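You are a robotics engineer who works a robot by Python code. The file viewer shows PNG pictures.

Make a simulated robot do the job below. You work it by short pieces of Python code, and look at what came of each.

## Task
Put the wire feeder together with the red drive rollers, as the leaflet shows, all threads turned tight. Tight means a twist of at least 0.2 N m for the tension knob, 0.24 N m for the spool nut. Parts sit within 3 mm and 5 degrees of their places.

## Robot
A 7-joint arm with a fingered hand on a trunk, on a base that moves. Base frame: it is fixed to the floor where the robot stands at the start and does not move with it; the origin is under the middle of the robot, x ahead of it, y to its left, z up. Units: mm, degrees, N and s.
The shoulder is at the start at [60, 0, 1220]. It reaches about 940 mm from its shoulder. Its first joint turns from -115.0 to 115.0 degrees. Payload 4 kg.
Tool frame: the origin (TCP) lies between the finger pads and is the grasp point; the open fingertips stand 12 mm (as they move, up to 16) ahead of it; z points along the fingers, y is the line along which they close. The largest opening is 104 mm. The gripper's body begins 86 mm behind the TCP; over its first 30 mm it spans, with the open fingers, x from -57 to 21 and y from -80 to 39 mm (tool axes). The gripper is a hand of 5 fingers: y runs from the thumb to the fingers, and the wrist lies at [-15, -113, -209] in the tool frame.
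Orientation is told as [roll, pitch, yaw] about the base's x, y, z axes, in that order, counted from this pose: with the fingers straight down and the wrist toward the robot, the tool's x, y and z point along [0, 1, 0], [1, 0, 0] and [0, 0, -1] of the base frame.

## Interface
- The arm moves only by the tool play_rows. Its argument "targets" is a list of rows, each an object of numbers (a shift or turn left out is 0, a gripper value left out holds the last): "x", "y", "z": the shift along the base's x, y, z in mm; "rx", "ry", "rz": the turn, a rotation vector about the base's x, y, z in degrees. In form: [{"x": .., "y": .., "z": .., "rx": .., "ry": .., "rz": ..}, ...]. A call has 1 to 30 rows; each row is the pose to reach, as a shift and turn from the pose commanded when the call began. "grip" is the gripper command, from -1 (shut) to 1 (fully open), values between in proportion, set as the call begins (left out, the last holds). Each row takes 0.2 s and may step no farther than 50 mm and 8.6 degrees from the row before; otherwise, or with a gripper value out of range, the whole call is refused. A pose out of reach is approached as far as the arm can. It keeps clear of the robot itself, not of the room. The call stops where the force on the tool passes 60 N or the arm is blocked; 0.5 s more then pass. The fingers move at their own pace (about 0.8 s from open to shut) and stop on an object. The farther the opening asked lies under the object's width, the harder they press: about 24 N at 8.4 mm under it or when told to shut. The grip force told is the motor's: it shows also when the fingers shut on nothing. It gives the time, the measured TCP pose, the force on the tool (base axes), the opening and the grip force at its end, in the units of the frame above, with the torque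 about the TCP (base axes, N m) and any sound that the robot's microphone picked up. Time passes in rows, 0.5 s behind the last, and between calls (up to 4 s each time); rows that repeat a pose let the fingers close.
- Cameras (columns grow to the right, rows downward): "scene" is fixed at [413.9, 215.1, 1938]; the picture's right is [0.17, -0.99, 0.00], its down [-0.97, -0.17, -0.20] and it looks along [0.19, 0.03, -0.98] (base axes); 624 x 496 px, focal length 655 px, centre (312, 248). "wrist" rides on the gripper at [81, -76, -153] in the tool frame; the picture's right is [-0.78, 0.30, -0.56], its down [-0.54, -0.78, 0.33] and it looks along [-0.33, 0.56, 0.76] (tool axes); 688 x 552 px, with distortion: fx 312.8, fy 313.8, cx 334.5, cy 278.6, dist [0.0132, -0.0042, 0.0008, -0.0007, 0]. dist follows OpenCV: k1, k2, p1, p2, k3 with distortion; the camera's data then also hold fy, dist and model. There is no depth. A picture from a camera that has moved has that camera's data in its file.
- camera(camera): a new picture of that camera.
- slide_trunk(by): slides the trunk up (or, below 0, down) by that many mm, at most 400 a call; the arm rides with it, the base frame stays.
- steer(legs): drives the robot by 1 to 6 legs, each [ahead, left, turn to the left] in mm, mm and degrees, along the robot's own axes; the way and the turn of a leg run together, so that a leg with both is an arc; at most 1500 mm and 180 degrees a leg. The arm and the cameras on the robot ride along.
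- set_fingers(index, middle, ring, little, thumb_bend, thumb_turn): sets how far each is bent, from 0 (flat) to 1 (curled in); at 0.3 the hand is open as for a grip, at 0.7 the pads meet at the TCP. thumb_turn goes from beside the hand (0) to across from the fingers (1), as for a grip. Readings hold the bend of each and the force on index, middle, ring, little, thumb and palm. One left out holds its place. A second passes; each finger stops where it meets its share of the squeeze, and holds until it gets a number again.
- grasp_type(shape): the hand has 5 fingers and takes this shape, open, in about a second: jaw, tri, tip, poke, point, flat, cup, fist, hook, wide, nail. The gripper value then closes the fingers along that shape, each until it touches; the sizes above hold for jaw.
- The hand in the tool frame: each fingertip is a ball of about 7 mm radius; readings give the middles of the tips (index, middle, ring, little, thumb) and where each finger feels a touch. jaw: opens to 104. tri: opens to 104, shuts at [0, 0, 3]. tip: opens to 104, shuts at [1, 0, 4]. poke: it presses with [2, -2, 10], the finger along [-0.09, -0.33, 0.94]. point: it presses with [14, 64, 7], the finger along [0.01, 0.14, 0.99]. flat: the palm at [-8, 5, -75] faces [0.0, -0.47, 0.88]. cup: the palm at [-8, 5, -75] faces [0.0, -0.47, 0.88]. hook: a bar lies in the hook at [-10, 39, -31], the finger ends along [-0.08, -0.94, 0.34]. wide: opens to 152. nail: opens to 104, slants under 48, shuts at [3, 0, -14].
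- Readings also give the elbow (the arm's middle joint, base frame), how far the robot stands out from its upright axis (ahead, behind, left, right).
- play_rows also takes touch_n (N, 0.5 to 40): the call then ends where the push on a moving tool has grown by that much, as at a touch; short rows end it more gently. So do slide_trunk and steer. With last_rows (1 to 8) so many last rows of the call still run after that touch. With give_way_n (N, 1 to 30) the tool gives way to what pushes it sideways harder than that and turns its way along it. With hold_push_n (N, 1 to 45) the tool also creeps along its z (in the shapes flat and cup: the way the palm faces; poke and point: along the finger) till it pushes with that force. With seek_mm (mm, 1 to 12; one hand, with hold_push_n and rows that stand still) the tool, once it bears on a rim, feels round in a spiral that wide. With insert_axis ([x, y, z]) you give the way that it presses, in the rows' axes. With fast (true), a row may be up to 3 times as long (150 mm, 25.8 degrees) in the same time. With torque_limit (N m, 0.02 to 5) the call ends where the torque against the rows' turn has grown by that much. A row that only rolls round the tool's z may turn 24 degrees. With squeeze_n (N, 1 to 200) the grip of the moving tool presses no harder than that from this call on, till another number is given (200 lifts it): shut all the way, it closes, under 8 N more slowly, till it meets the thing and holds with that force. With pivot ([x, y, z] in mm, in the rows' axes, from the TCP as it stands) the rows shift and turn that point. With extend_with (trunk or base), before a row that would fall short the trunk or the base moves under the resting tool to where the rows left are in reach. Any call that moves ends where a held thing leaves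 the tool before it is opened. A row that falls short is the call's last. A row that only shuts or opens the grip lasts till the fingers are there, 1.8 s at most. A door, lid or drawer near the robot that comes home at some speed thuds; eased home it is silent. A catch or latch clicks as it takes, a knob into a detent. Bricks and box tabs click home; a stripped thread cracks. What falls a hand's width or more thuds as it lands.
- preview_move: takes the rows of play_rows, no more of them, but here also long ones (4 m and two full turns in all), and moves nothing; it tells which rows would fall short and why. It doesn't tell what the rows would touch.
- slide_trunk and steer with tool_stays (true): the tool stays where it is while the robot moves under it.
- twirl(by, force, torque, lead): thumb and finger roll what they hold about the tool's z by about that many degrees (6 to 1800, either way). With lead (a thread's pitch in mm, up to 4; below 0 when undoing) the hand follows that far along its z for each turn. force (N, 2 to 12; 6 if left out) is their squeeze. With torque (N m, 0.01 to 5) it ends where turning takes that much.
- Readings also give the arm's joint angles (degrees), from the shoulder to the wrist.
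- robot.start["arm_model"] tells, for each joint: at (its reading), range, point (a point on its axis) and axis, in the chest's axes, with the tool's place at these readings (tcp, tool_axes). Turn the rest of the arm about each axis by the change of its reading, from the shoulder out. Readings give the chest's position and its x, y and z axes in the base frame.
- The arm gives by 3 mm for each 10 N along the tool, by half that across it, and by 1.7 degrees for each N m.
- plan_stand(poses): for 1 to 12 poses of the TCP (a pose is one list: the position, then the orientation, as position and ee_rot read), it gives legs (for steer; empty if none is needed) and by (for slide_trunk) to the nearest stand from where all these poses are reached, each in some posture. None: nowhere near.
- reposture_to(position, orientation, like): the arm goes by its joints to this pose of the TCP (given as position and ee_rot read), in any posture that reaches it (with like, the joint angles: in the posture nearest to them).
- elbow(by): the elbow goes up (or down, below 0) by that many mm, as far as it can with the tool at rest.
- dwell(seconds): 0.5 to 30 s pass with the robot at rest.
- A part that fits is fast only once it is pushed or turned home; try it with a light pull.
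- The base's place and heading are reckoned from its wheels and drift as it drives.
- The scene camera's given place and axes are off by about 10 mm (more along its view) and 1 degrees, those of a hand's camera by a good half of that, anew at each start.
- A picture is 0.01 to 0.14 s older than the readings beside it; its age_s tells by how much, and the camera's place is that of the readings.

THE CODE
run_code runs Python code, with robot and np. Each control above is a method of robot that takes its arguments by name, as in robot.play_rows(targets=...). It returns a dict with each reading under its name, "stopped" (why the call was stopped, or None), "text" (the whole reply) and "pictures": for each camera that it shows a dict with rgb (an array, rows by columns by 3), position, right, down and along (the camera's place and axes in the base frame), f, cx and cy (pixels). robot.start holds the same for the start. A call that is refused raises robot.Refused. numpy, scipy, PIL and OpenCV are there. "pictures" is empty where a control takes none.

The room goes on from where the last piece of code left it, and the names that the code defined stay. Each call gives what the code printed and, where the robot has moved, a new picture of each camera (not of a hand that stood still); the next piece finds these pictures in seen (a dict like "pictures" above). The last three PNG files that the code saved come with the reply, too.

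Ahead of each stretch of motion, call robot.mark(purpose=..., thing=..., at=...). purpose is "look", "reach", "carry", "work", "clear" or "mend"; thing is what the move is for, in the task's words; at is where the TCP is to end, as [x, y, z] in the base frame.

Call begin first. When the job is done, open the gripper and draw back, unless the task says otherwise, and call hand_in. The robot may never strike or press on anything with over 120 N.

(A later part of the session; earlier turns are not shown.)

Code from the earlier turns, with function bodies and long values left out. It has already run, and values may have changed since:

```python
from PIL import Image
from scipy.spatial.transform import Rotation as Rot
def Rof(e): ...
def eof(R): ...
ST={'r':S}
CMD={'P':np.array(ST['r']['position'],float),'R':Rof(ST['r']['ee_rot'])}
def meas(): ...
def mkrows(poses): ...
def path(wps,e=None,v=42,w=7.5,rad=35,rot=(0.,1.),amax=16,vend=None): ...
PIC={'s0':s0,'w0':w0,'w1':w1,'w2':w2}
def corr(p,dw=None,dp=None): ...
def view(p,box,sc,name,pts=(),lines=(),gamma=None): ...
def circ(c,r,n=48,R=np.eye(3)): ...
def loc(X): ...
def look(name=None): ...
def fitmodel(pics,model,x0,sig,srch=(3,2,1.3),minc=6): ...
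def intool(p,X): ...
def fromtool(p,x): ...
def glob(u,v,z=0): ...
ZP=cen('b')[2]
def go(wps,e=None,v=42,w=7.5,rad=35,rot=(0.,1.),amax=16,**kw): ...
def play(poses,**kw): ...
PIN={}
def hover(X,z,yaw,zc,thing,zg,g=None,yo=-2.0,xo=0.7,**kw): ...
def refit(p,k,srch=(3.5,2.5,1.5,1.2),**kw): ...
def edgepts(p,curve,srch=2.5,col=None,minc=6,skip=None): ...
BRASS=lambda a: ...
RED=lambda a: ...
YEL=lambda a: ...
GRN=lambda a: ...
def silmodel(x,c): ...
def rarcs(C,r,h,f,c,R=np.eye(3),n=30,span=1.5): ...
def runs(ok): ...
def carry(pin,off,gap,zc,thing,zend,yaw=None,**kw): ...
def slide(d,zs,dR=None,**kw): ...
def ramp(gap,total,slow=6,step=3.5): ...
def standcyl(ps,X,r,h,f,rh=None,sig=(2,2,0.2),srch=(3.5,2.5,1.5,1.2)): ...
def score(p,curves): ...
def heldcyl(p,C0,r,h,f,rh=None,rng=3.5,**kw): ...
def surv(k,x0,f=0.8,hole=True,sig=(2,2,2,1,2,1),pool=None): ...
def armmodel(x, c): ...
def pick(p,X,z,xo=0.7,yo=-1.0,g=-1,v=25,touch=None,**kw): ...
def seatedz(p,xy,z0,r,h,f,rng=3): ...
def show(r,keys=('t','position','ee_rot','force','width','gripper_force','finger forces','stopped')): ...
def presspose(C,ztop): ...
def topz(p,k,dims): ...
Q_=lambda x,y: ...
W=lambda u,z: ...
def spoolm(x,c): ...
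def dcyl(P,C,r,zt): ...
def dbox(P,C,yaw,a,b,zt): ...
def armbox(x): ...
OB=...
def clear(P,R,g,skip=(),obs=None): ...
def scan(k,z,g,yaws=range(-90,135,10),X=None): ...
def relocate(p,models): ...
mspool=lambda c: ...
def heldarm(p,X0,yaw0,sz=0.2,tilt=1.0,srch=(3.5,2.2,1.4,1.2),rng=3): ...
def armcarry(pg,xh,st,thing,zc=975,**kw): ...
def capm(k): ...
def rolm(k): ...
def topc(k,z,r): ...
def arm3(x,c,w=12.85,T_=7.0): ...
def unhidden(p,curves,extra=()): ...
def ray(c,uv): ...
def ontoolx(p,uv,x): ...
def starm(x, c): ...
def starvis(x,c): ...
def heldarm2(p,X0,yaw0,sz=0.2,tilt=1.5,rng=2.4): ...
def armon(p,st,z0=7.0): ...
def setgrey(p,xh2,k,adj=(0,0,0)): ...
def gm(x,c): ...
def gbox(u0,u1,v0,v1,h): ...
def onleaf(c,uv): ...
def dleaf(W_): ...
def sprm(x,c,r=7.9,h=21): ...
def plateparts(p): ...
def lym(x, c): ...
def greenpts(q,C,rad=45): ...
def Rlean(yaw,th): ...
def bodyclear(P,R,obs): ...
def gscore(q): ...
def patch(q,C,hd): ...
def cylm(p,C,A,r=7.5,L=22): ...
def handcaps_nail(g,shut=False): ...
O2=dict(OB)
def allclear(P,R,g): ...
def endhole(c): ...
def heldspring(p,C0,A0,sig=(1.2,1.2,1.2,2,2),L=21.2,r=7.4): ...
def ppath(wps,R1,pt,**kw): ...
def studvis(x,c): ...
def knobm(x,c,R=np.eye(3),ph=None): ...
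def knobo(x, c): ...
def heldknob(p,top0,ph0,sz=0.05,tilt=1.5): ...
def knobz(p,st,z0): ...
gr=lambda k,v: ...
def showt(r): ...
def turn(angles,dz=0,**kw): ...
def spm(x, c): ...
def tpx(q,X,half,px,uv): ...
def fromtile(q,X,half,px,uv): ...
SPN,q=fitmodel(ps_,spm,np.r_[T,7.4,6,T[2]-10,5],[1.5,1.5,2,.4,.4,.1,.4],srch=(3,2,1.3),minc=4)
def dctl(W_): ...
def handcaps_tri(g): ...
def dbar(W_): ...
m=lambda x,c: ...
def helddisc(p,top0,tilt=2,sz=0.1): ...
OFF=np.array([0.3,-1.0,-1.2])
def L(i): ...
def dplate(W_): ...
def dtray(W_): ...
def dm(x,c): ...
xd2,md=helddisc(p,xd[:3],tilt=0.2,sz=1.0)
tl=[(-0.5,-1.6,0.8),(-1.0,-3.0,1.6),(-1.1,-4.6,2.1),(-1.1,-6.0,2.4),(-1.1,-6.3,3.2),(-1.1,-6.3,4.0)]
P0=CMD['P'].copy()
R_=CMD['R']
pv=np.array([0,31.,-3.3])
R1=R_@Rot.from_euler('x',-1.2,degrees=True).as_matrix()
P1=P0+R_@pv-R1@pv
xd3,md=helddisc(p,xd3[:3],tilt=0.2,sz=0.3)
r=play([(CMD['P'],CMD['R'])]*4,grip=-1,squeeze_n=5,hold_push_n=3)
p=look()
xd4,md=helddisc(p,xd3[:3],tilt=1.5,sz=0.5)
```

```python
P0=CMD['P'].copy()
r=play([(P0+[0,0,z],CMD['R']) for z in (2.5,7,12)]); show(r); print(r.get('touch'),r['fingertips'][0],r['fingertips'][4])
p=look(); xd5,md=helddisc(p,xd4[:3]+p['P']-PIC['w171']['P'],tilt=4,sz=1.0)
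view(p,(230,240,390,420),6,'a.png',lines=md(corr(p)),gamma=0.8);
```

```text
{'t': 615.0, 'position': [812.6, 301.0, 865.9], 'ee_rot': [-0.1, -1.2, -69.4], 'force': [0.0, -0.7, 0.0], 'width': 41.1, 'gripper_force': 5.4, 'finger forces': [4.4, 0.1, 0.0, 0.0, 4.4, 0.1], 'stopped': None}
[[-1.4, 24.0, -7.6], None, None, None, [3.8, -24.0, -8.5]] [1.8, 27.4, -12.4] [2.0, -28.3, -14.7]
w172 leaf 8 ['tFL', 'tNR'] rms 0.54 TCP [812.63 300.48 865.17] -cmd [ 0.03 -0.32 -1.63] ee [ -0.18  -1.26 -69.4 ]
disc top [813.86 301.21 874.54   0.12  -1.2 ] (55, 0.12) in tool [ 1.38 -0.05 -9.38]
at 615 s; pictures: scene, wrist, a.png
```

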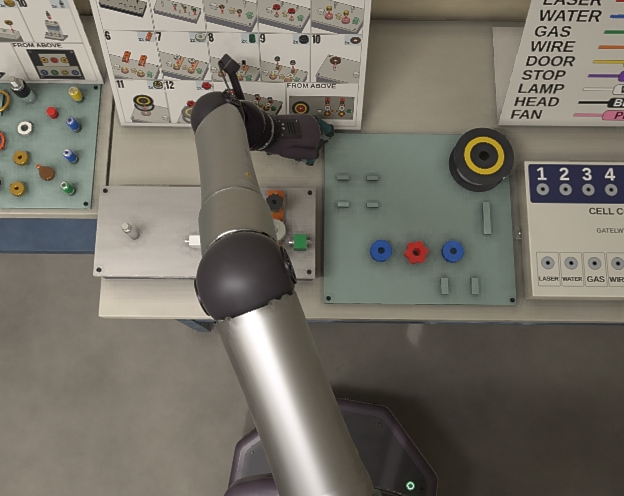

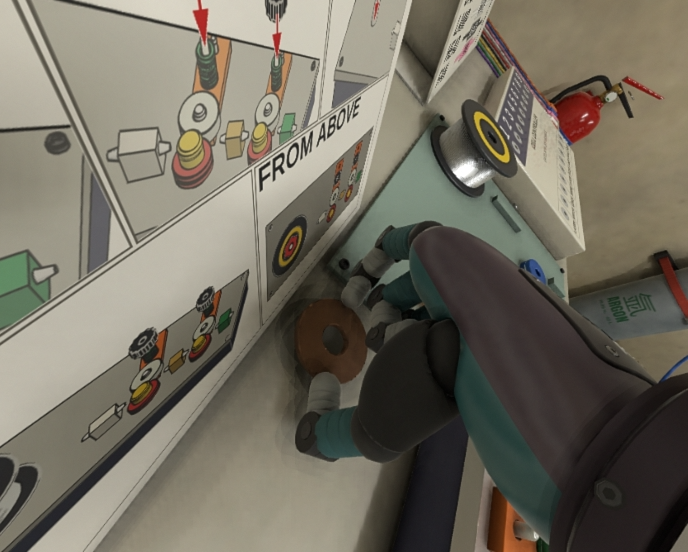

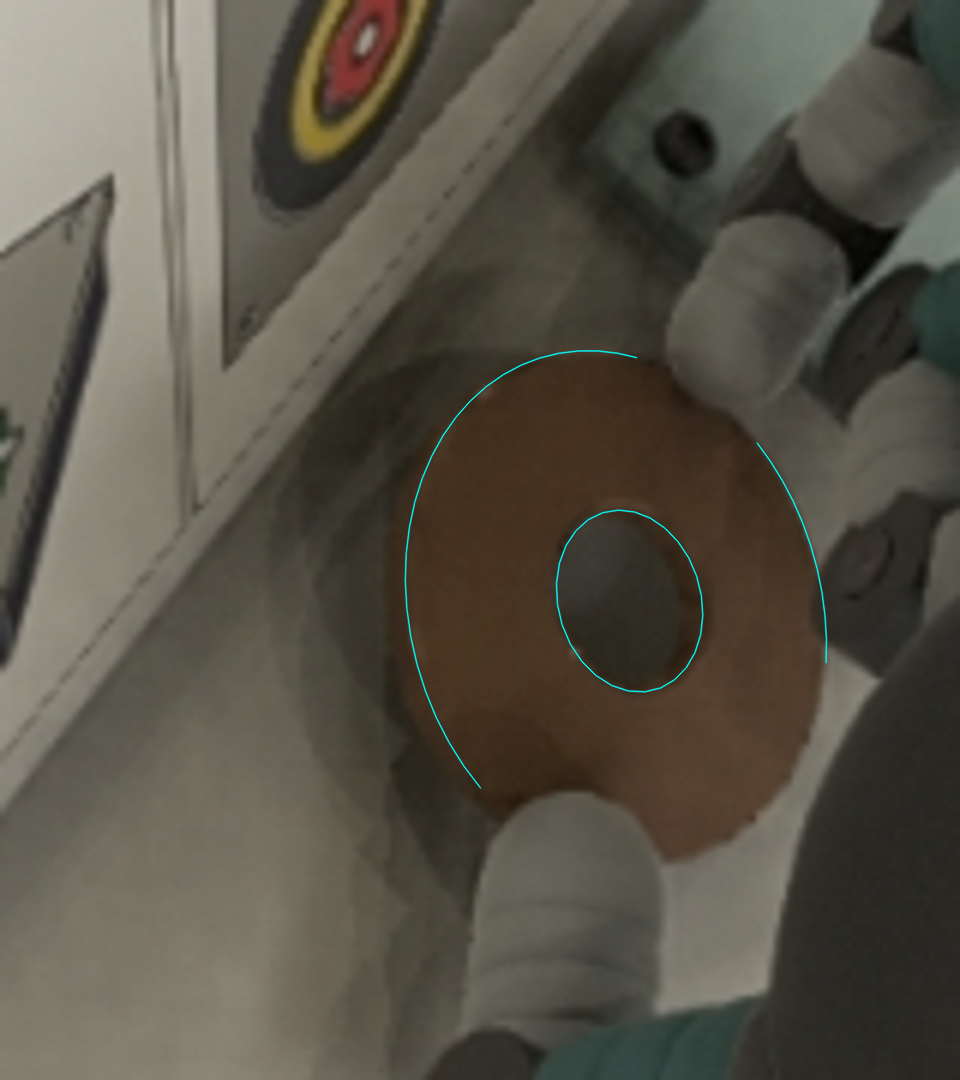

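```python
print(ST['r']['fingertips'],ST['r']['bend'],ST['r']['joint angles']); print({k:(loc(v[:3])) for k,v in PIN.items()})
def cylob(u,v,r,h): 
    X=glob(u,v,0); return lambda W_:dcyl(W_,X,r,ZP+h)
OB['knobL']=cylob(55.7,39.8,14,51); OB['knobR']=cylob(55.7,-39.8,14,51)
for k in('sh1','sh2'):
    l=loc(PIN[k][:3]); OB['cap'+k]=cylob(l[0],l[1],19,36)
for k,(u,v) in {'aL':(75,40),'aR':(75,-40),'pL':(25,40),'pR':(25,-40),'gW':(-5,90),'gB':(-5,0),'gG':(-5,-80)}.items(): OB[k]=cylob(u,v,18,30)
OB['spindle']=lambda W_:dcyl(W_,SPN[:3],7.7,SPN[2])
for k in('knobL','knobR','spindle'): O2[k]=OB[k]
doff=np.array([1.4,0,-9.4])   # disc top in tool
tilt_tool=Rot.from_euler('x',0,degrees=True).as_matrix()
yawS=15.
Rend=Rof([0,0,yawS])
tend=np.array([SPN[0],SPN[1],SPN[2]+5+3.4])-Rend@doff-OFF
print('OFF',OFF,tend,loc(CMD['P']))
wps=[glob(168,-10,886-ZP),glob(140,110,930-ZP),glob(62,166,tend[2]-ZP),tend]
ps=path(wps,Rend,v=22,w=5,rad=45,rot=(0.05,0.9),amax=6)
print(len(ps))
dpts=circ(doff+[0,0,3.4],24,24)
for P_,R_ in ps:
    Wd=dpts@R_.T+P_
    print(loc(P_),round(eof(R_)[2]),allclear(P_,R_,28),min((round(float(f(Wd).min()),1),k) for k,f in OB.items()))
print(robot.preview_move(targets=mkrows(ps))['text'])
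```

```text
[[1.8, 27.4, -12.4], [-9.3, -2.5, -57.4], [-24.5, -6.0, -64.0], [-36.6, -6.2, -68.7], [2.0, -28.3, -14.7]] [0.64, 1.0, 1.0, 1.0, 0.42, 1.0] [-30.5, 79.3, -7.7, 48.9, -34.3, 62.6, 117.2]
{'sh1': array([-18.47,  39.95,  29.41]), 'sh2': array([-18.77, -39.72,  29.68]), 'st1': array([55.7, 39.8, 39.2]), 'st2': array([ 55.6, -39.9,  39.2]), 'pv1': array([77.55, 39.7 , 16.  ]), 'pv2': array([ 77.5, -39.9,  16. ]), 'ap1': array([17.92, 39.1 , 22.89]), 'ap2': array([ 18.39, -40.25,  22.9 ])}
OFF [ 0.3 -1.  -1.2] [604.67 532.07 966.87] [181.82 -75.13 -42.58]
25
[181.21 -72.23 -41.72] -69 ((18.2, 'screw', 'index'), (20.1, 'leaflet')) (12.5, 'leaflet')
[179.43 -63.86 -39.26] -69 ((25.1, 'screw', 'index'), (22.9, 'leaflet')) (15.4, 'leaflet')
[176.49 -50.   -35.16] -68 ((31.9, 'leaflet', 'index'), (29.3, 'leaflet')) (20.1, 'leaflet')
[172.39 -30.96 -29.36] -64 ((34.0, 'aR', 'little'), (23.9, 'plate')) (26.8, 'leaflet')
[168.18 -11.79 -23.21] -59 ((32.4, 'aR', 'little'), (18.0, 'knobL')) (33.9, 'leaflet')
[164.45   4.83 -17.62] -54 ((33.0, 'aR', 'little'), (18.3, 'plate')) (40.1, 'leaflet')
[161.    19.91 -12.35] -49 ((30.8, 'plate', 'thumb'), (23.1, 'plate')) (43.2, 'plate')
[157.73  34.01  -7.24] -44 ((26.4, 'plate', 'thumb'), (29.4, 'knobL')) (40.0, 'plate')
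[154.59  47.48  -2.3 ] -39 ((23.8, 'plate', 'thumb'), (35.8, 'knobL')) (36.8, 'plate')
[151.53  60.58   2.5 ] -35 ((23.1, 'plate', 'thumb'), (42.3, 'knobL')) (34.5, 'plate')
[148.38  73.43   7.25] -30 ((24.4, 'plate', 'thumb'), (48.9, 'knobL')) (33.1, 'plate')
[144.24  85.85  12.12] -25 ((26.8, 'plate', 'thumb'), (55.5, 'knobL')) (31.6, 'plate')
[138.7   97.73  17.17] -20 ((29.1, 'plate', 'thumb'), (61.7, 'plate')) (30.7, 'plate')
[131.66 109.    22.41] -15 ((31.4, 'plate', 'thumb'), (68.1, 'plate')) (31.3, 'plate')
[122.97 119.54  27.85] -10 ((35.2, 'plate', 'thumb'), (65.7, 'plate')) (34.0, 'plate')
[112.55 129.32  33.48] -5 ((40.9, 'plate', 'thumb'), (64.5, 'plate')) (39.4, 'plate')
[100.32 138.49  39.38] 0 ((33.5, 'plate', 'thumb'), (67.3, 'plate')) (45.3, 'plate')
[ 86.48 148.18  45.56] 5 ((22.7, 'plate', 'thumb'), (73.4, 'plate')) (48.0, 'plate')
[ 69.77 158.75  51.37] 10 ((16.3, 'plate', 'thumb'), (80.7, 'plate')) (28.6, 'plate')
[ 53.14 167.98  55.23] 14 ((9.8, 'plate', 'thumb'), (88.7, 'plate')) (10.4, 'plate')
[ 38.9  174.85  57.03] 15 ((7.4, 'plate', 'thumb'), (86.6, 'plate')) (5.0, 'plate')
[ 27.48 179.69  57.49] 15 ((7.8, 'plate', 'thumb'), (86.1, 'plate')) (5.5, 'plate')
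[ 19.2  182.98  57.5 ] 15 ((12.1, 'plate', 'thumb'), (86.5, 'plate')) (8.8, 'plate')
[ 14.18 184.97  57.5 ] 15 ((15.8, 'plate', 'thumb'), (86.8, 'plate')) (12.7, 'plate')
[ 12.41 185.68  57.5 ] 15 ((16.7, 'plate', 'index'), (86.9, 'plate')) (13.1, 'plate')
every row is in reach
fingertips at the last pose, as now bent (base frame): [[631.0, 540.0, 979.0], [605.0, 523.0, 1023.0], [605.0, 506.0, 1030.0], [608.0, 495.0, 1035.0], [576.0, 525.0, 981.0]]
at 615 s; pictures: scene, wrist
```

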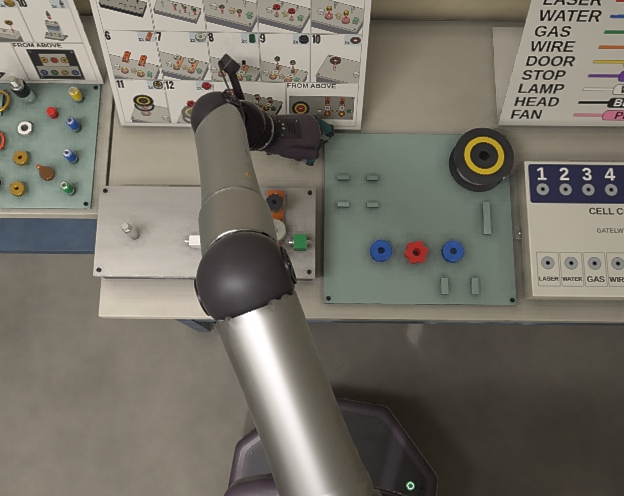

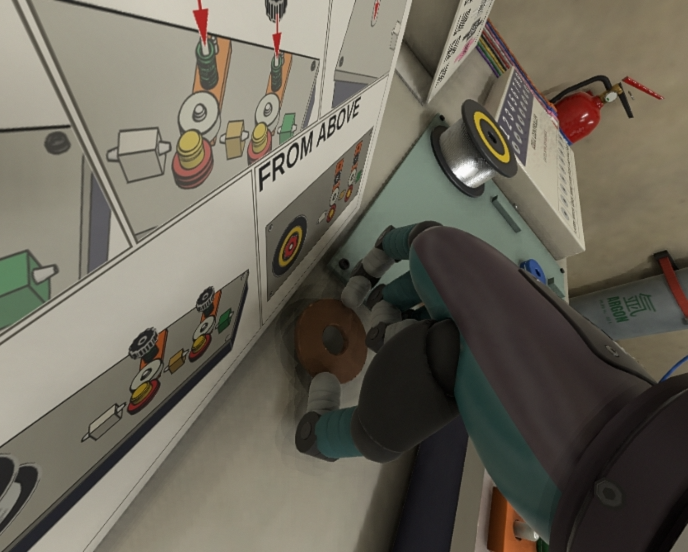

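```python
wps=[glob(168,-10,886-ZP),glob(140,110,932-ZP),glob(64,165,tend[2]+5-ZP),tend+[0,0,0.5]]
robot.mark(purpose='carry',thing='brake disc',at=[float(SPN[0]),float(SPN[1]),945.0])
r=go(wps,Rend,v=22,w=5,rad=45,rot=(0.05,0.9),amax=6); show(r); print(r.get('touch'),r['fingertips'][0],r['fingertips'][4],r['joint angles'])
p=look(); xd6,md=helddisc(p,fromtool(p,doff),tilt=4,sz=0.6)
view(p,(230,240,390,420),6,'a.png',lines=md(corr(p))+spm(SPN,corr(p)),gamma=0.8);
```

```text
{'t': 620.4, 'position': [603.7, 531.7, 967.4], 'ee_rot': [-0.4, 0.5, 14.8], 'force': [0.7, 0.3, -0.6], 'width': 40.9, 'gripper_force': 5.1, 'finger forces': [4.5, 0.1, 0.1, 0.0, 4.3, 0.1], 'stopped': None}
[[-0.7, 24.2, -8.0], None, None, None, [4.2, -24.1, -8.2]] [2.0, 28.0, -13.0] [2.0, -28.3, -14.7] [-56.5, 48.1, -6.9, 94.9, -66.7, 18.4, 99.6]
w173 leaf 17 ['pFL'] rms 0.05 TCP [605.15 531.22 966.22] -cmd [ 0.48 -0.86 -1.16] ee [-0.35  0.51 14.63]
disc top [604.09 533.33 975.35  -1.27  -1.18] (46, 0.14) in tool [ 2.26 -0.57 -9.14]
at 620 s; pictures: scene, wrist, a.png
```

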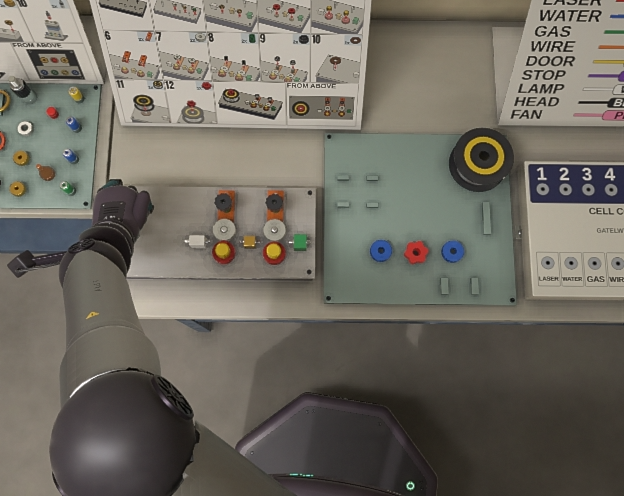

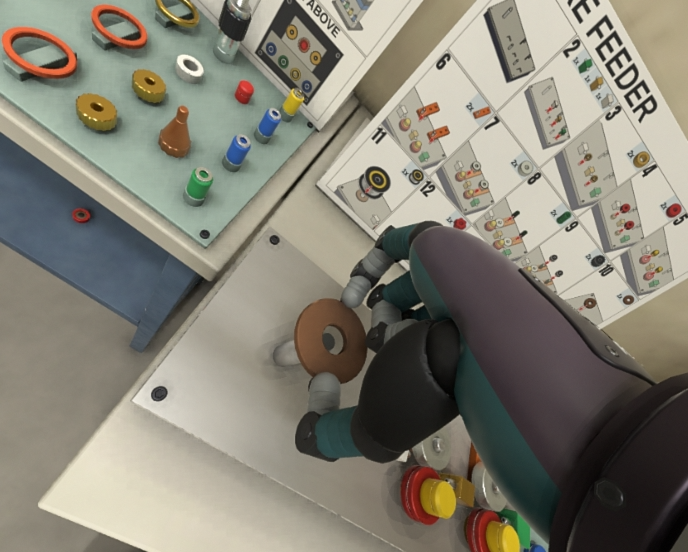

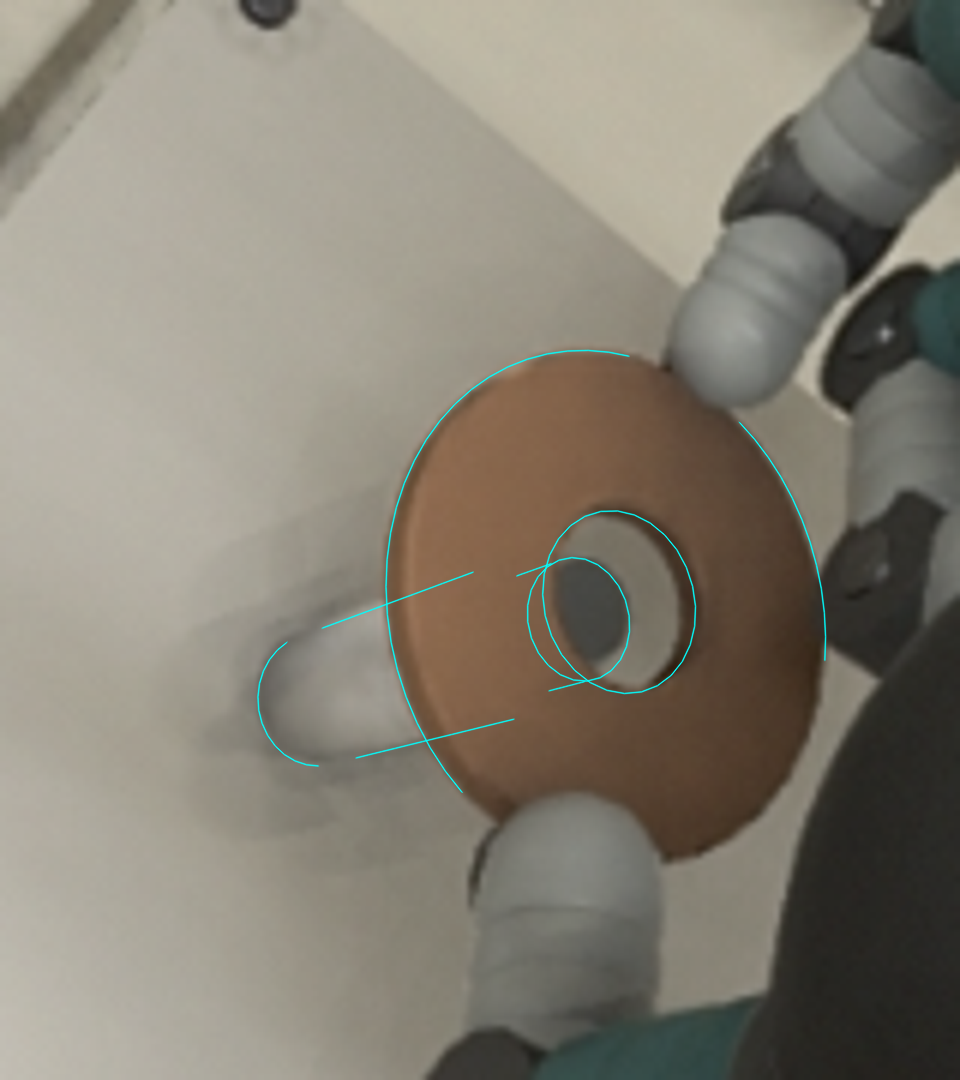

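```python
def discsil(x,c):
    R=Rot.from_euler('xy',x[3:5],degrees=True).as_matrix()
    d=x[:3]-c['position']; a0=np.arctan2(d[1],d[0]); t=a0+np.pi+np.linspace(-1.3,1.3,20); t2=a0+np.linspace(-1.1,1.1,20)
    h1=x[:3]+np.c_[8.4*np.cos(t),8.4*np.sin(t),0*t]@R.T
    h2=x[:3]+np.c_[8.4*np.cos(t2),8.4*np.sin(t2),0*t2-x[5]]@R.T
    h3=x[:3]+np.c_[8.4*np.cos(t2),8.4*np.sin(t2),0*t2]@R.T
    return rarcs(x[:3],24,x[5],0.3,c,R)+[h1,h2,h3]
def fitdisc(p,top0):
    c=corr(p); x0=np.r_[top0,0,0,3.5]; ex=[(fromtool(p,p['tips'][i]),8) for i in(0,1)]
    sel=[(k,g) for k,ok in enumerate(unhidden(p,discsil(x0,c),ex)) for g in runs(ok)]; m=lambda x,c:[discsil(x,c)[k][g] for k,g in sel]
    x,q=fitmodel([p],m,x0,[1,1,.4,3,3,.5],srch=(1.6,1.3,1.2),minc=4); print(x,q,'in tool',intool(p,x)); return x,m
xd6,m=fitdisc(p,fromtool(p,doff)); print('spindle - disc',SPN[:3]-xd6[:3])
view(p,(230,240,390,420),6,'a.png',lines=m(xd6,corr(p))+spm(SPN,corr(p)),gamma=0.8);
```

```text
[605.47 532.54 974.61   0.01   1.07   3.39] (93, 0.1) in tool [ 1.15  0.57 -8.41]
spindle - disc [-0.86 -0.12 -7.94]
at 620 s; pictures: a.png
```

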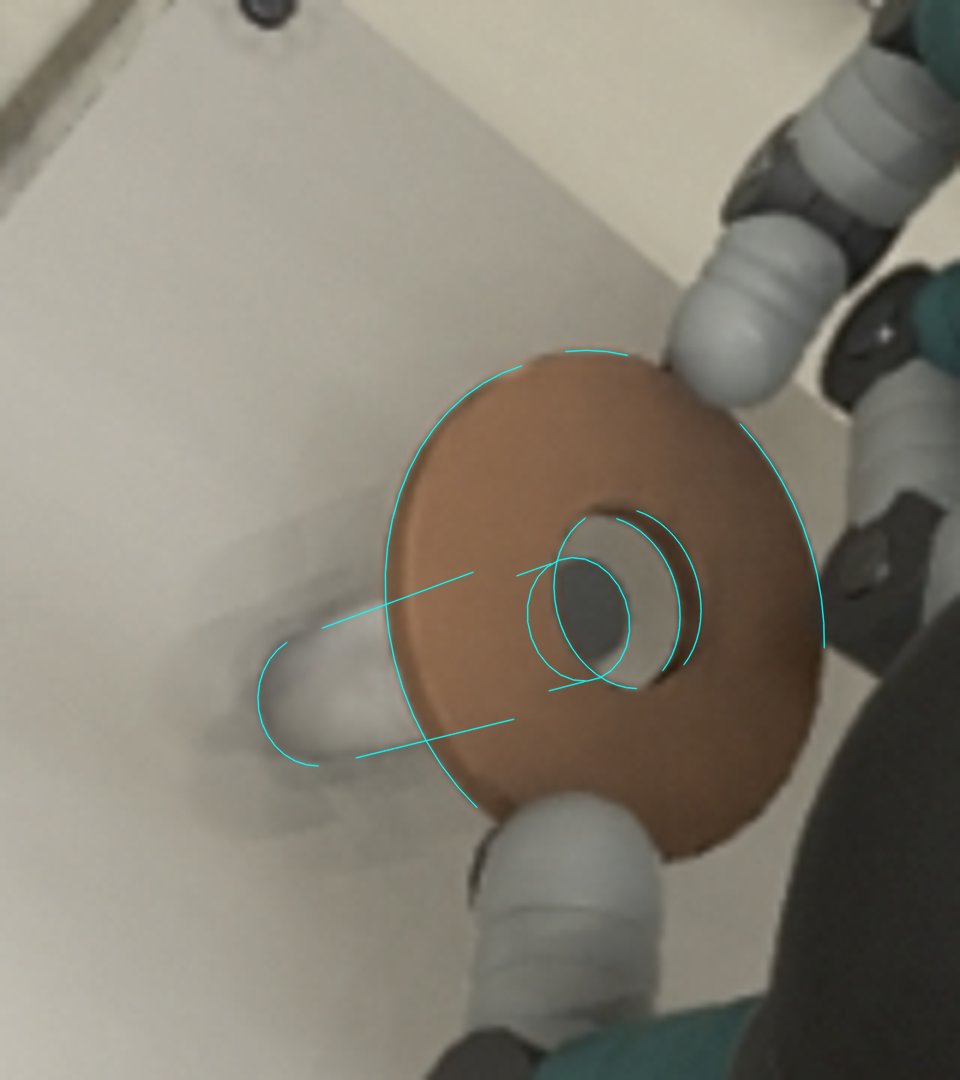

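```python
r=slide([-0.7,-0.1],[3,7,11,13.5,15,16.5,18,20,22],touch_n=1.5); show(r); print(r.get('touch'),r['fingertips'][0],r['fingertips'][4])
p=look(); xd7,m=fitdisc(p,fromtool(p,intool(PIC['w173'],xd6))); print('spindle - disc',SPN[:3]-xd7[:3])
view(p,(230,240,390,420),6,'a.png',lines=spm(SPN,corr(p)),gamma=0.8);
```

```text
{'t': 622.4, 'position': [603.9, 532.1, 952.2], 'ee_rot': [-0.4, 0.5, 14.8], 'force': [1.0, 0.7, 0.3], 'width': 40.7, 'gripper_force': 5.0, 'finger forces': [4.0, 0.0, 0.0, 0.0, 3.5, 0.0], 'stopped': "stopped in row 8: the force on the tool changed by as much as was asked; the commanded pose now lies on the row's line, as far along as the tool got"}
[[-2.2, 23.0, -7.8], None, None, None, [0.3, -22.7, -7.0]] [2.6, 27.1, -12.9] [1.6, -28.1, -14.7]
w174 leaf 19 ['pFL'] rms 0.05 TCP [604.36 530.5  950.73] -cmd [ 0.39 -1.47 -1.47] ee [-0.31  0.49 14.67]
[604.52 532.37 959.16  -2.48   1.36   4.51] (62, 0.22) in tool [ 1.73  0.55 -8.44]
spindle - disc [0.09 0.05 7.51]
at 622 s; pictures: scene, wrist, a.png
```

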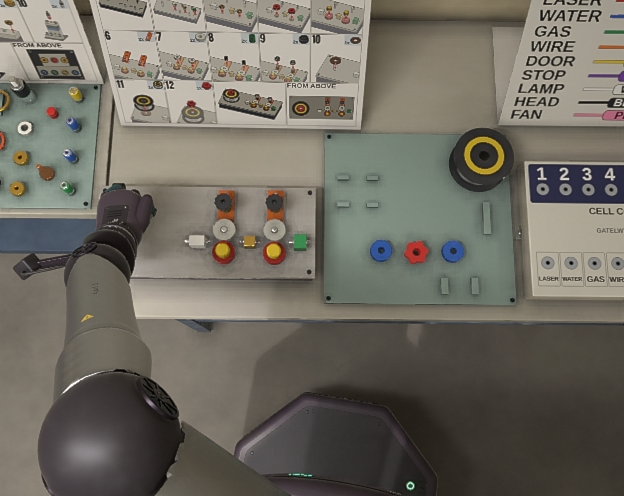

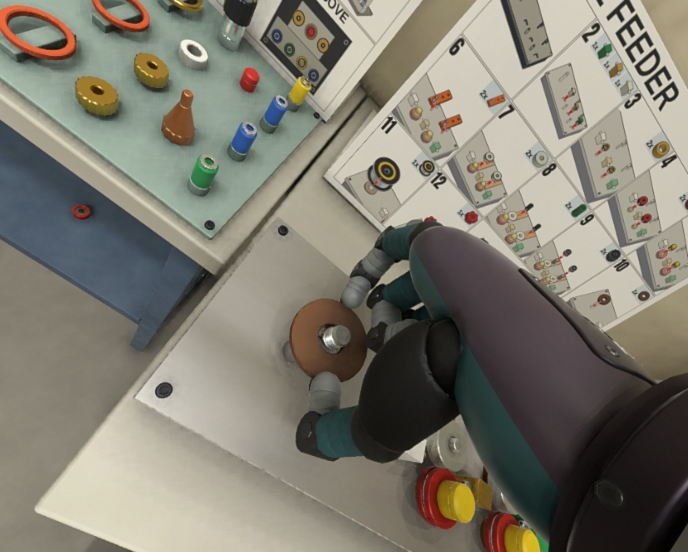

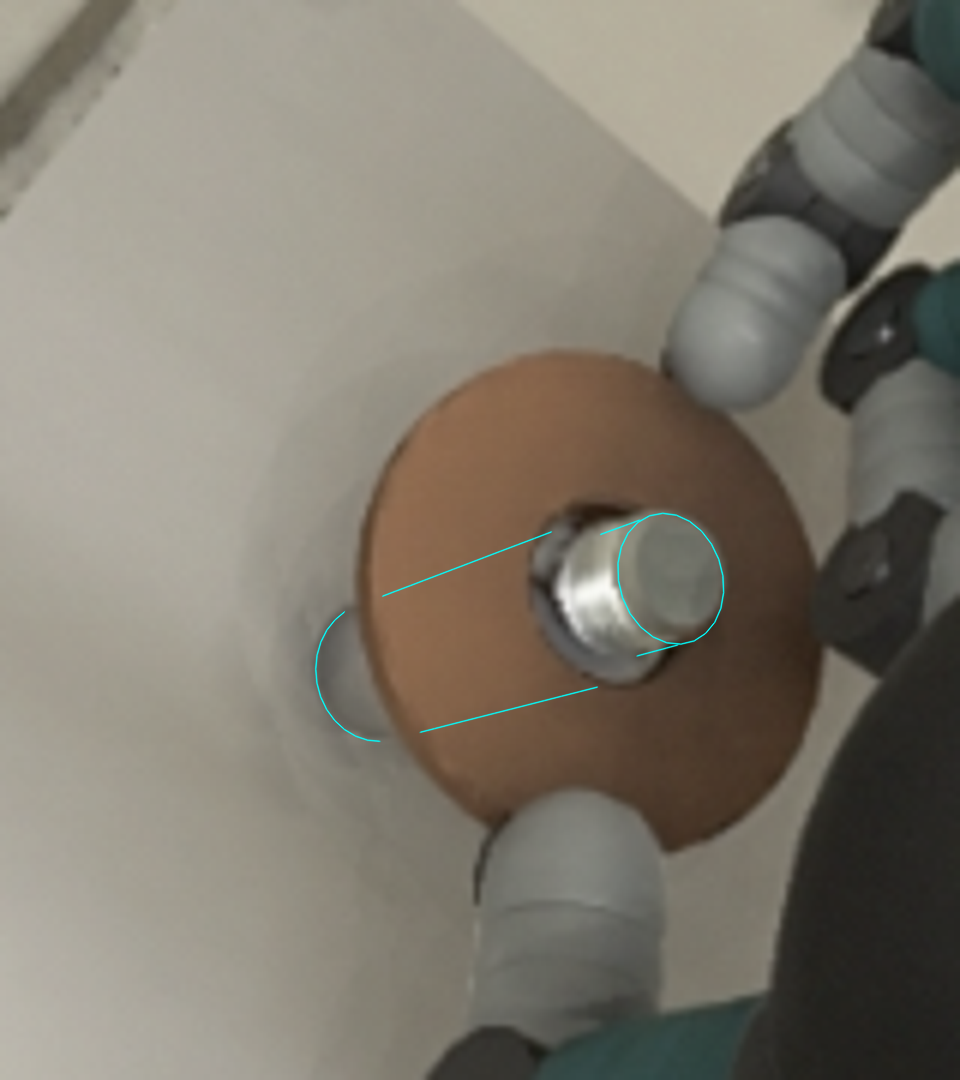

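```python
def fitdisc2(p,top0,tilts,hole=False):
    c=corr(p); ex=[(fromtool(p,p['tips'][i]),8) for i in(0,1)]; best=None
    for tl in tilts:
        x0=np.r_[top0,tl,3.4]
        sel=[(k,g) for k,ok in enumerate(unhidden(p,discsil(x0,c),ex)) for g in runs(ok) if k<3 or hole]; m=lambda x,c,sel=sel:[discsil(x,c)[k][g] for k,g in sel]
        x,q=fitmodel([p],m,x0,[2,2,1,8,8,.1],srch=(3,2,1.5,1.2),minc=4); s=score(p,m(x,c)); print(tl,x,q,round(s,1))
        if best is None or s>best[0]: best=(s,x,m)
    return best[1],best[2]
xd7,m=fitdisc2(p,xd7[:3],[(-8,0),(-15,0),(-15,-5),(-22,-5)]); print(intool(p,xd7),SPN[:3]-xd7[:3])
view(p,(260,270,390,400),8,'a.png',lines=m(xd7,corr(p)),gamma=0.7);
```

```text
(-8, 0) [603.89 533.45 958.99  -7.09  -0.25   3.42] (54, 0.1) 6.9
(-15, 0) [604.06 533.38 958.69  -6.82  -0.67   3.42] (55, 0.14) 6.9
(-15, -5) [603.66 533.57 959.77 -10.29  -1.15   3.4 ] (48, 0.14) 6.4
(-22, -5) [603.81 533.51 959.68 -10.65  -2.02   3.39] (47, 0.18) 6.2
[ 2.82  0.37 -7.97] [ 0.55 -0.96  7.99]
at 622 s; pictures: a.png
```

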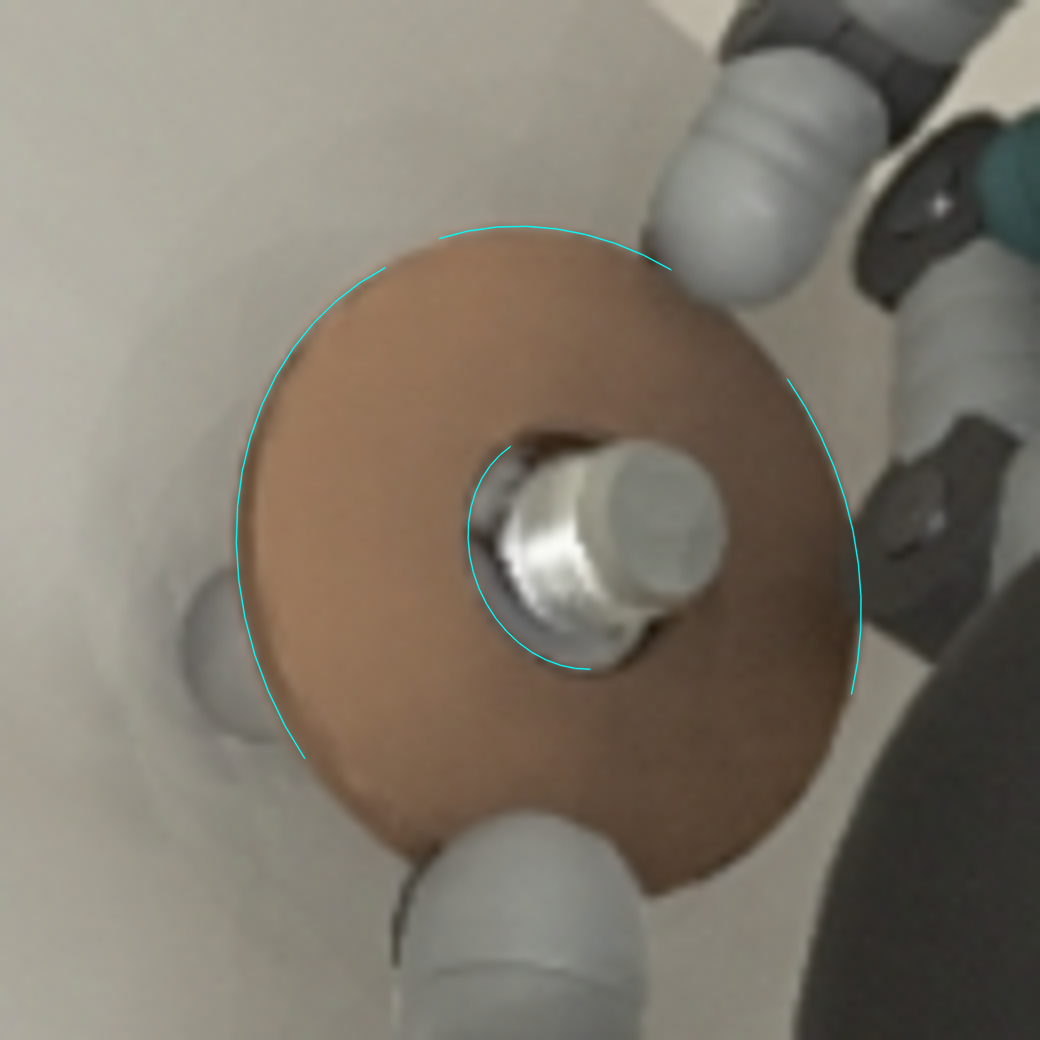

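```python
r=slide([0.2,-1.3],[0,0.3,1.5,3,4.5,6.5],touch_n=1.8); show(r); print(r.get('touch'),r['fingertips'][0],r['fingertips'][4])
p=look(); xd8,m=fitdisc2(p,fromtool(p,intool(PIC['w174'],xd7)),[(0,0),(-8,0),(-15,0)]); print('spindle - disc',SPN[:3]-xd8[:3])
view(p,(260,270,390,400),8,'a.png',lines=m(xd8,corr(p)),gamma=0.7);
```

```text
{'t': 623.6, 'position': [603.7, 530.6, 951.6], 'ee_rot': [-0.4, 0.5, 14.8], 'force': [0.7, -0.4, 0.5], 'width': 40.4, 'gripper_force': 5.0, 'finger forces': [3.7, 0.0, 0.1, 0.0, 3.4, 0.0], 'stopped': "stopped in row 3: the force on the tool changed by as much as was asked; the commanded pose now lies on the row's line, as far along as the tool got"}
[[-0.7, 23.1, -6.5], None, None, None, [-0.2, -23.5, -7.4]] [2.6, 27.1, -12.9] [1.6, -28.1, -14.7]
w175 leaf 19 ['pFL'] rms 0.07 TCP [604.04 529.44 951.44] -cmd [-0.13 -1.23 -0.16] ee [-0.27  0.55 14.7 ]
(0, 0) [603.91 532.69 958.92  -5.57  -0.25   3.41] (57, 0.12) 7.1
(-8, 0) [603.92 532.69 958.89  -5.49  -0.27   3.41] (57, 0.1) 7.3
(-15, 0) [603.95 532.67 958.83  -5.55  -0.25   3.41] (56, 0.11) 7.3
spindle - disc [ 0.69 -0.26  7.79]
at 624 s; pictures: scene, wrist, a.png
```

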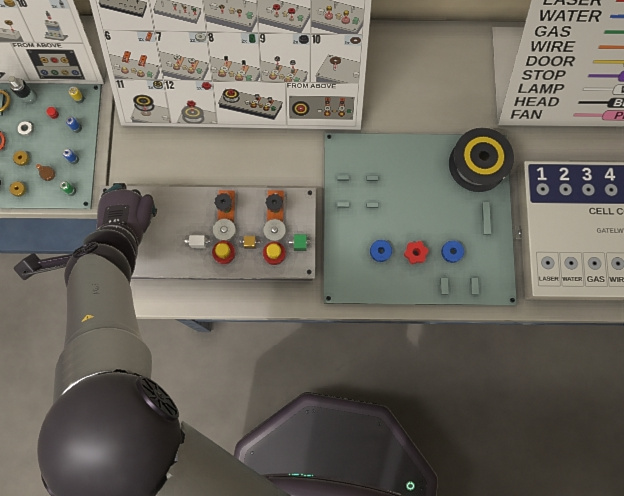

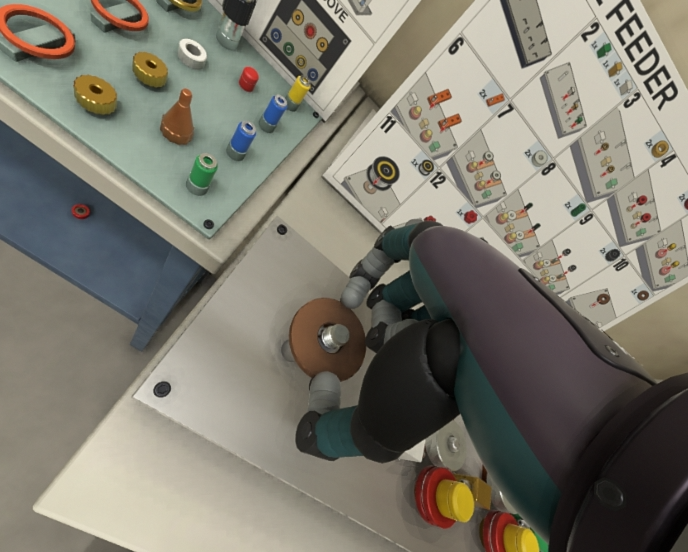

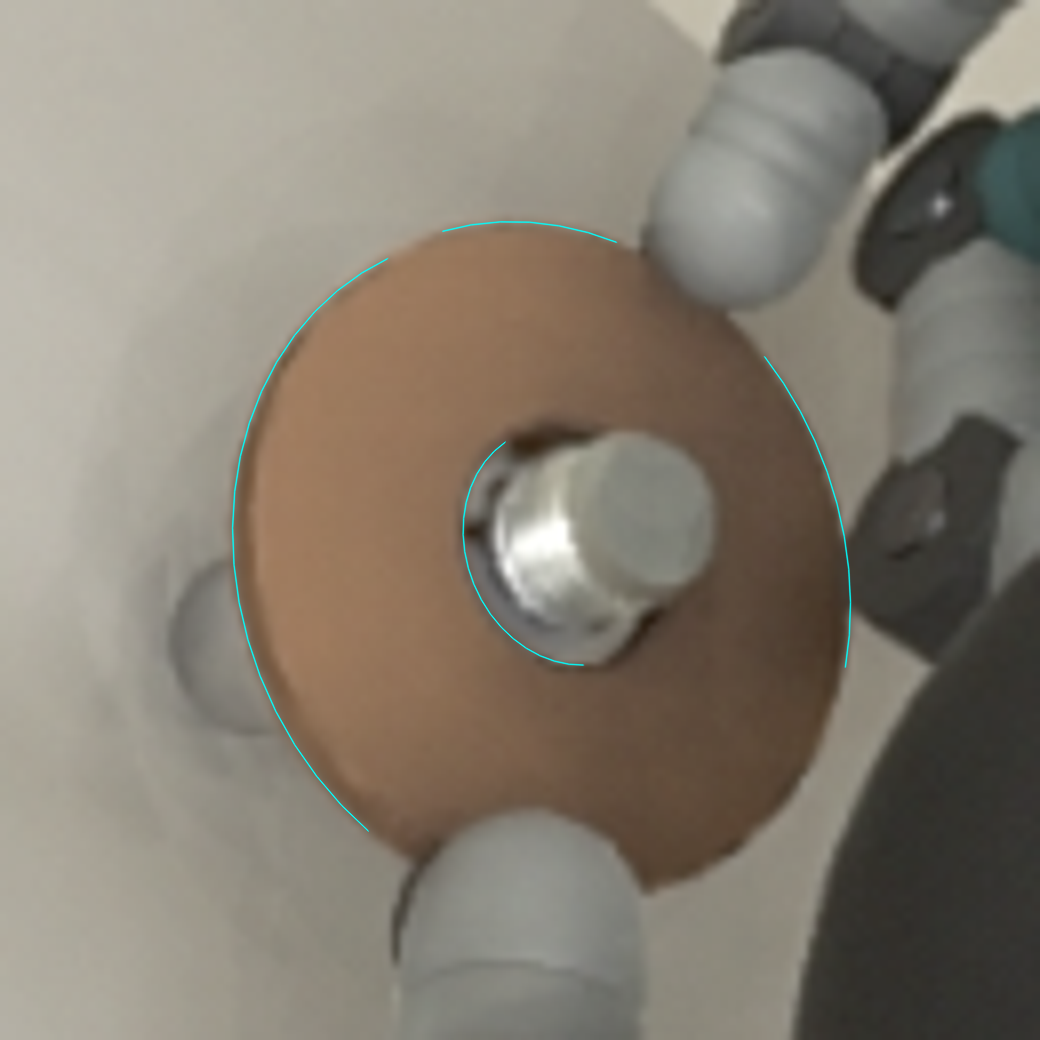

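```python
c=corr(p)
def spt(x,c): return [circ(x[:3],x[3],32)]
xs,q=fitmodel([p],lambda x,c:[circ(x[:3],x[3],32)[k] for k in (slice(0,33),)],[*SPN[:3],5.6],[1,1,0.1,0.4],srch=(2,1.5,1.2),minc=4); print(xs,q,xs[:3]-SPN[:3])
Rd=Rot.from_euler('xy',xd8[3:5],degrees=True).as_matrix()
hb=circ(xd8[:3]-3.4*Rd[:,2],8.4,40,Rd); ht=circ(xd8[:3],8.4,40,Rd); sh=circ([SPN[0],SPN[1],SPN[5]],7.7,40); th=circ([SPN[0],SPN[1],SPN[5]],5.8,40)
box=(312,317,357,360)
a=view(p,box,14,None,gamma=0.7); b=view(p,box,14,None,lines=[sh,th,circ(SPN[:3],5.8,32)],gamma=0.7); d_=view(p,box,14,None,lines=[hb,ht],gamma=0.7)
e_=view(PIC['w174'],box,14,None,gamma=0.7)
Image.fromarray(np.vstack([np.hstack([a,b]),np.hstack([d_,e_])])).save('a.png')
print('hole bottom centre',xd8[:3]-3.4*Rd[:,2],'shoulder',SPN[[0,1,5]])
```

```text
[604.64 532.47 966.67   6.04] (30, 0.24) [0.03 0.04 0.  ]
hole bottom centre [603.94 532.36 955.5 ] shoulder [604.61 532.42 956.07]
at 624 s; pictures: a.png
```

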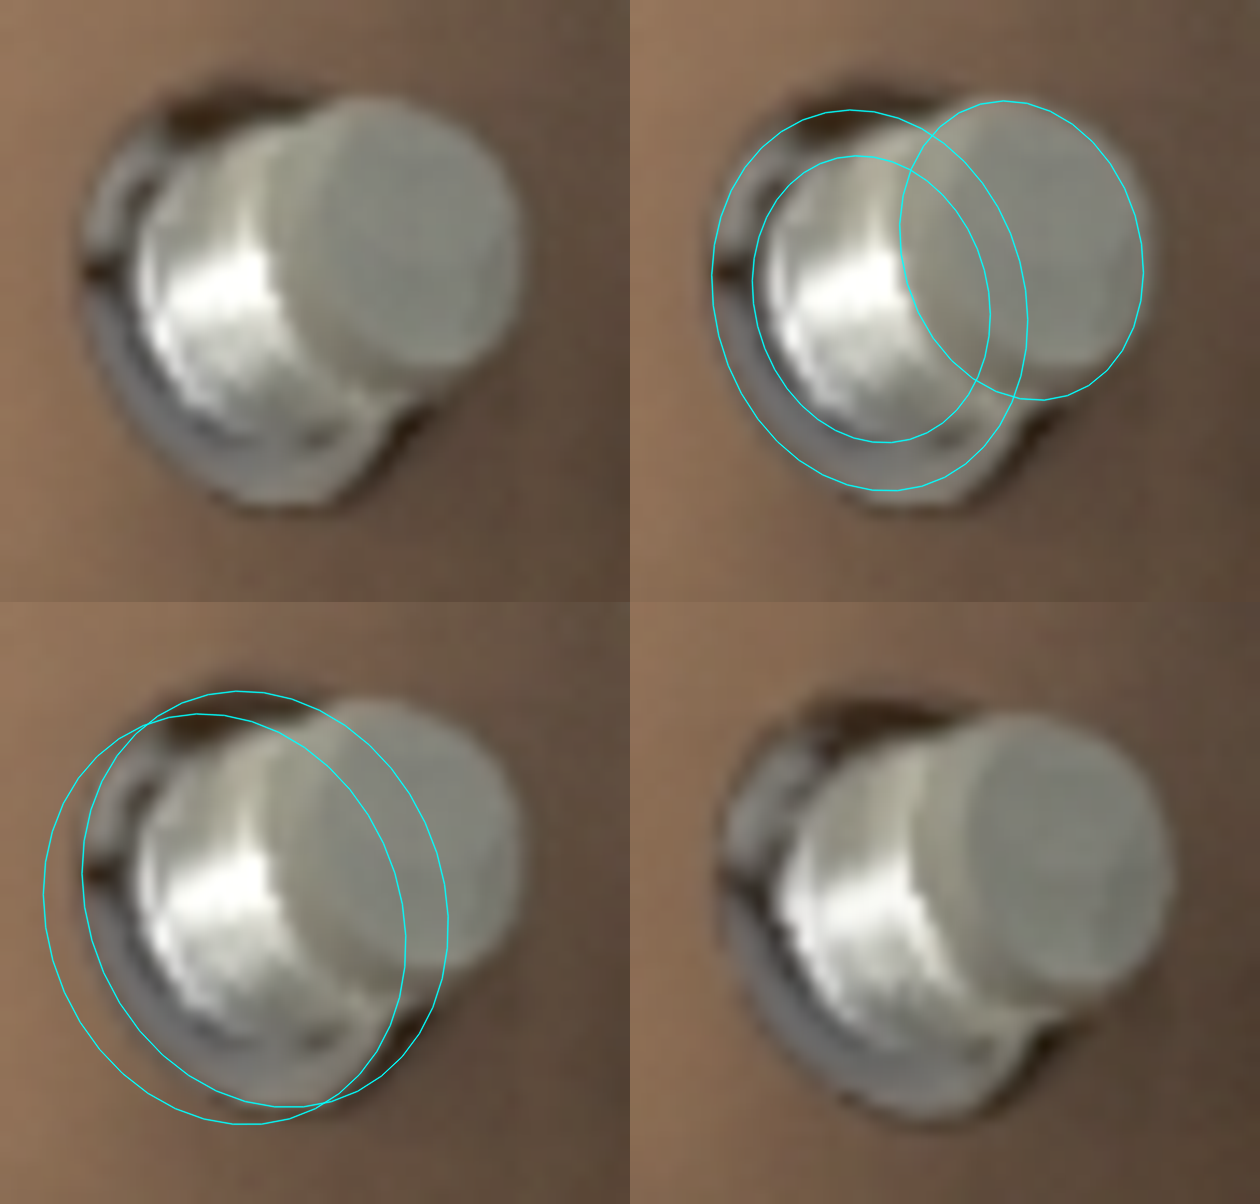

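```python
r=slide([0.9,0.0],[0,0.3,1.3,2.5,4,6],touch_n=2.0); show(r); print(r.get('touch'),r['fingertips'][0],r['fingertips'][4])
p=look(); xd9,m=fitdisc2(p,fromtool(p,intool(PIC['w175'],xd8)),[(0,0),(-8,0),(-15,0)]); print('spindle - disc',SPN[:3]-xd9[:3])
view(p,(260,270,390,400),8,'a.png',lines=m(xd9,corr(p)),gamma=0.7);
```

```text
{'t': 625.2, 'position': [604.7, 530.7, 946.1], 'ee_rot': [-0.4, 0.5, 14.8], 'force': [-0.3, 0.6, 0.6], 'width': 40.4, 'gripper_force': 5.1, 'finger forces': [3.7, 0.0, 0.0, 0.1, 3.8, 0.0], 'stopped': None}
[[-1.2, 22.9, -7.0], None, None, None, [0.7, -23.2, -6.8]] [2.6, 27.1, -12.9] [1.6, -28.1, -14.7]
w176 leaf 19 ['pFL'] rms 0.05 TCP [605.44 529.04 945.96] -cmd [ 0.37 -1.63  0.36] ee [-0.28  0.49 14.64]
(0, 0) [605.51 532.2  952.94  -4.59  -0.47   3.39] (58, 0.1) 7.5
(-8, 0) [605.55 532.19 952.88  -4.59  -0.55   3.38] (57, 0.1) 7.6
(-15, 0) [605.57 532.19 952.84  -4.73  -0.39   3.38] (59, 0.11) 7.5
spindle - disc [-0.94  0.24 13.79]
at 625 s; pictures: scene, wrist, a.png
```

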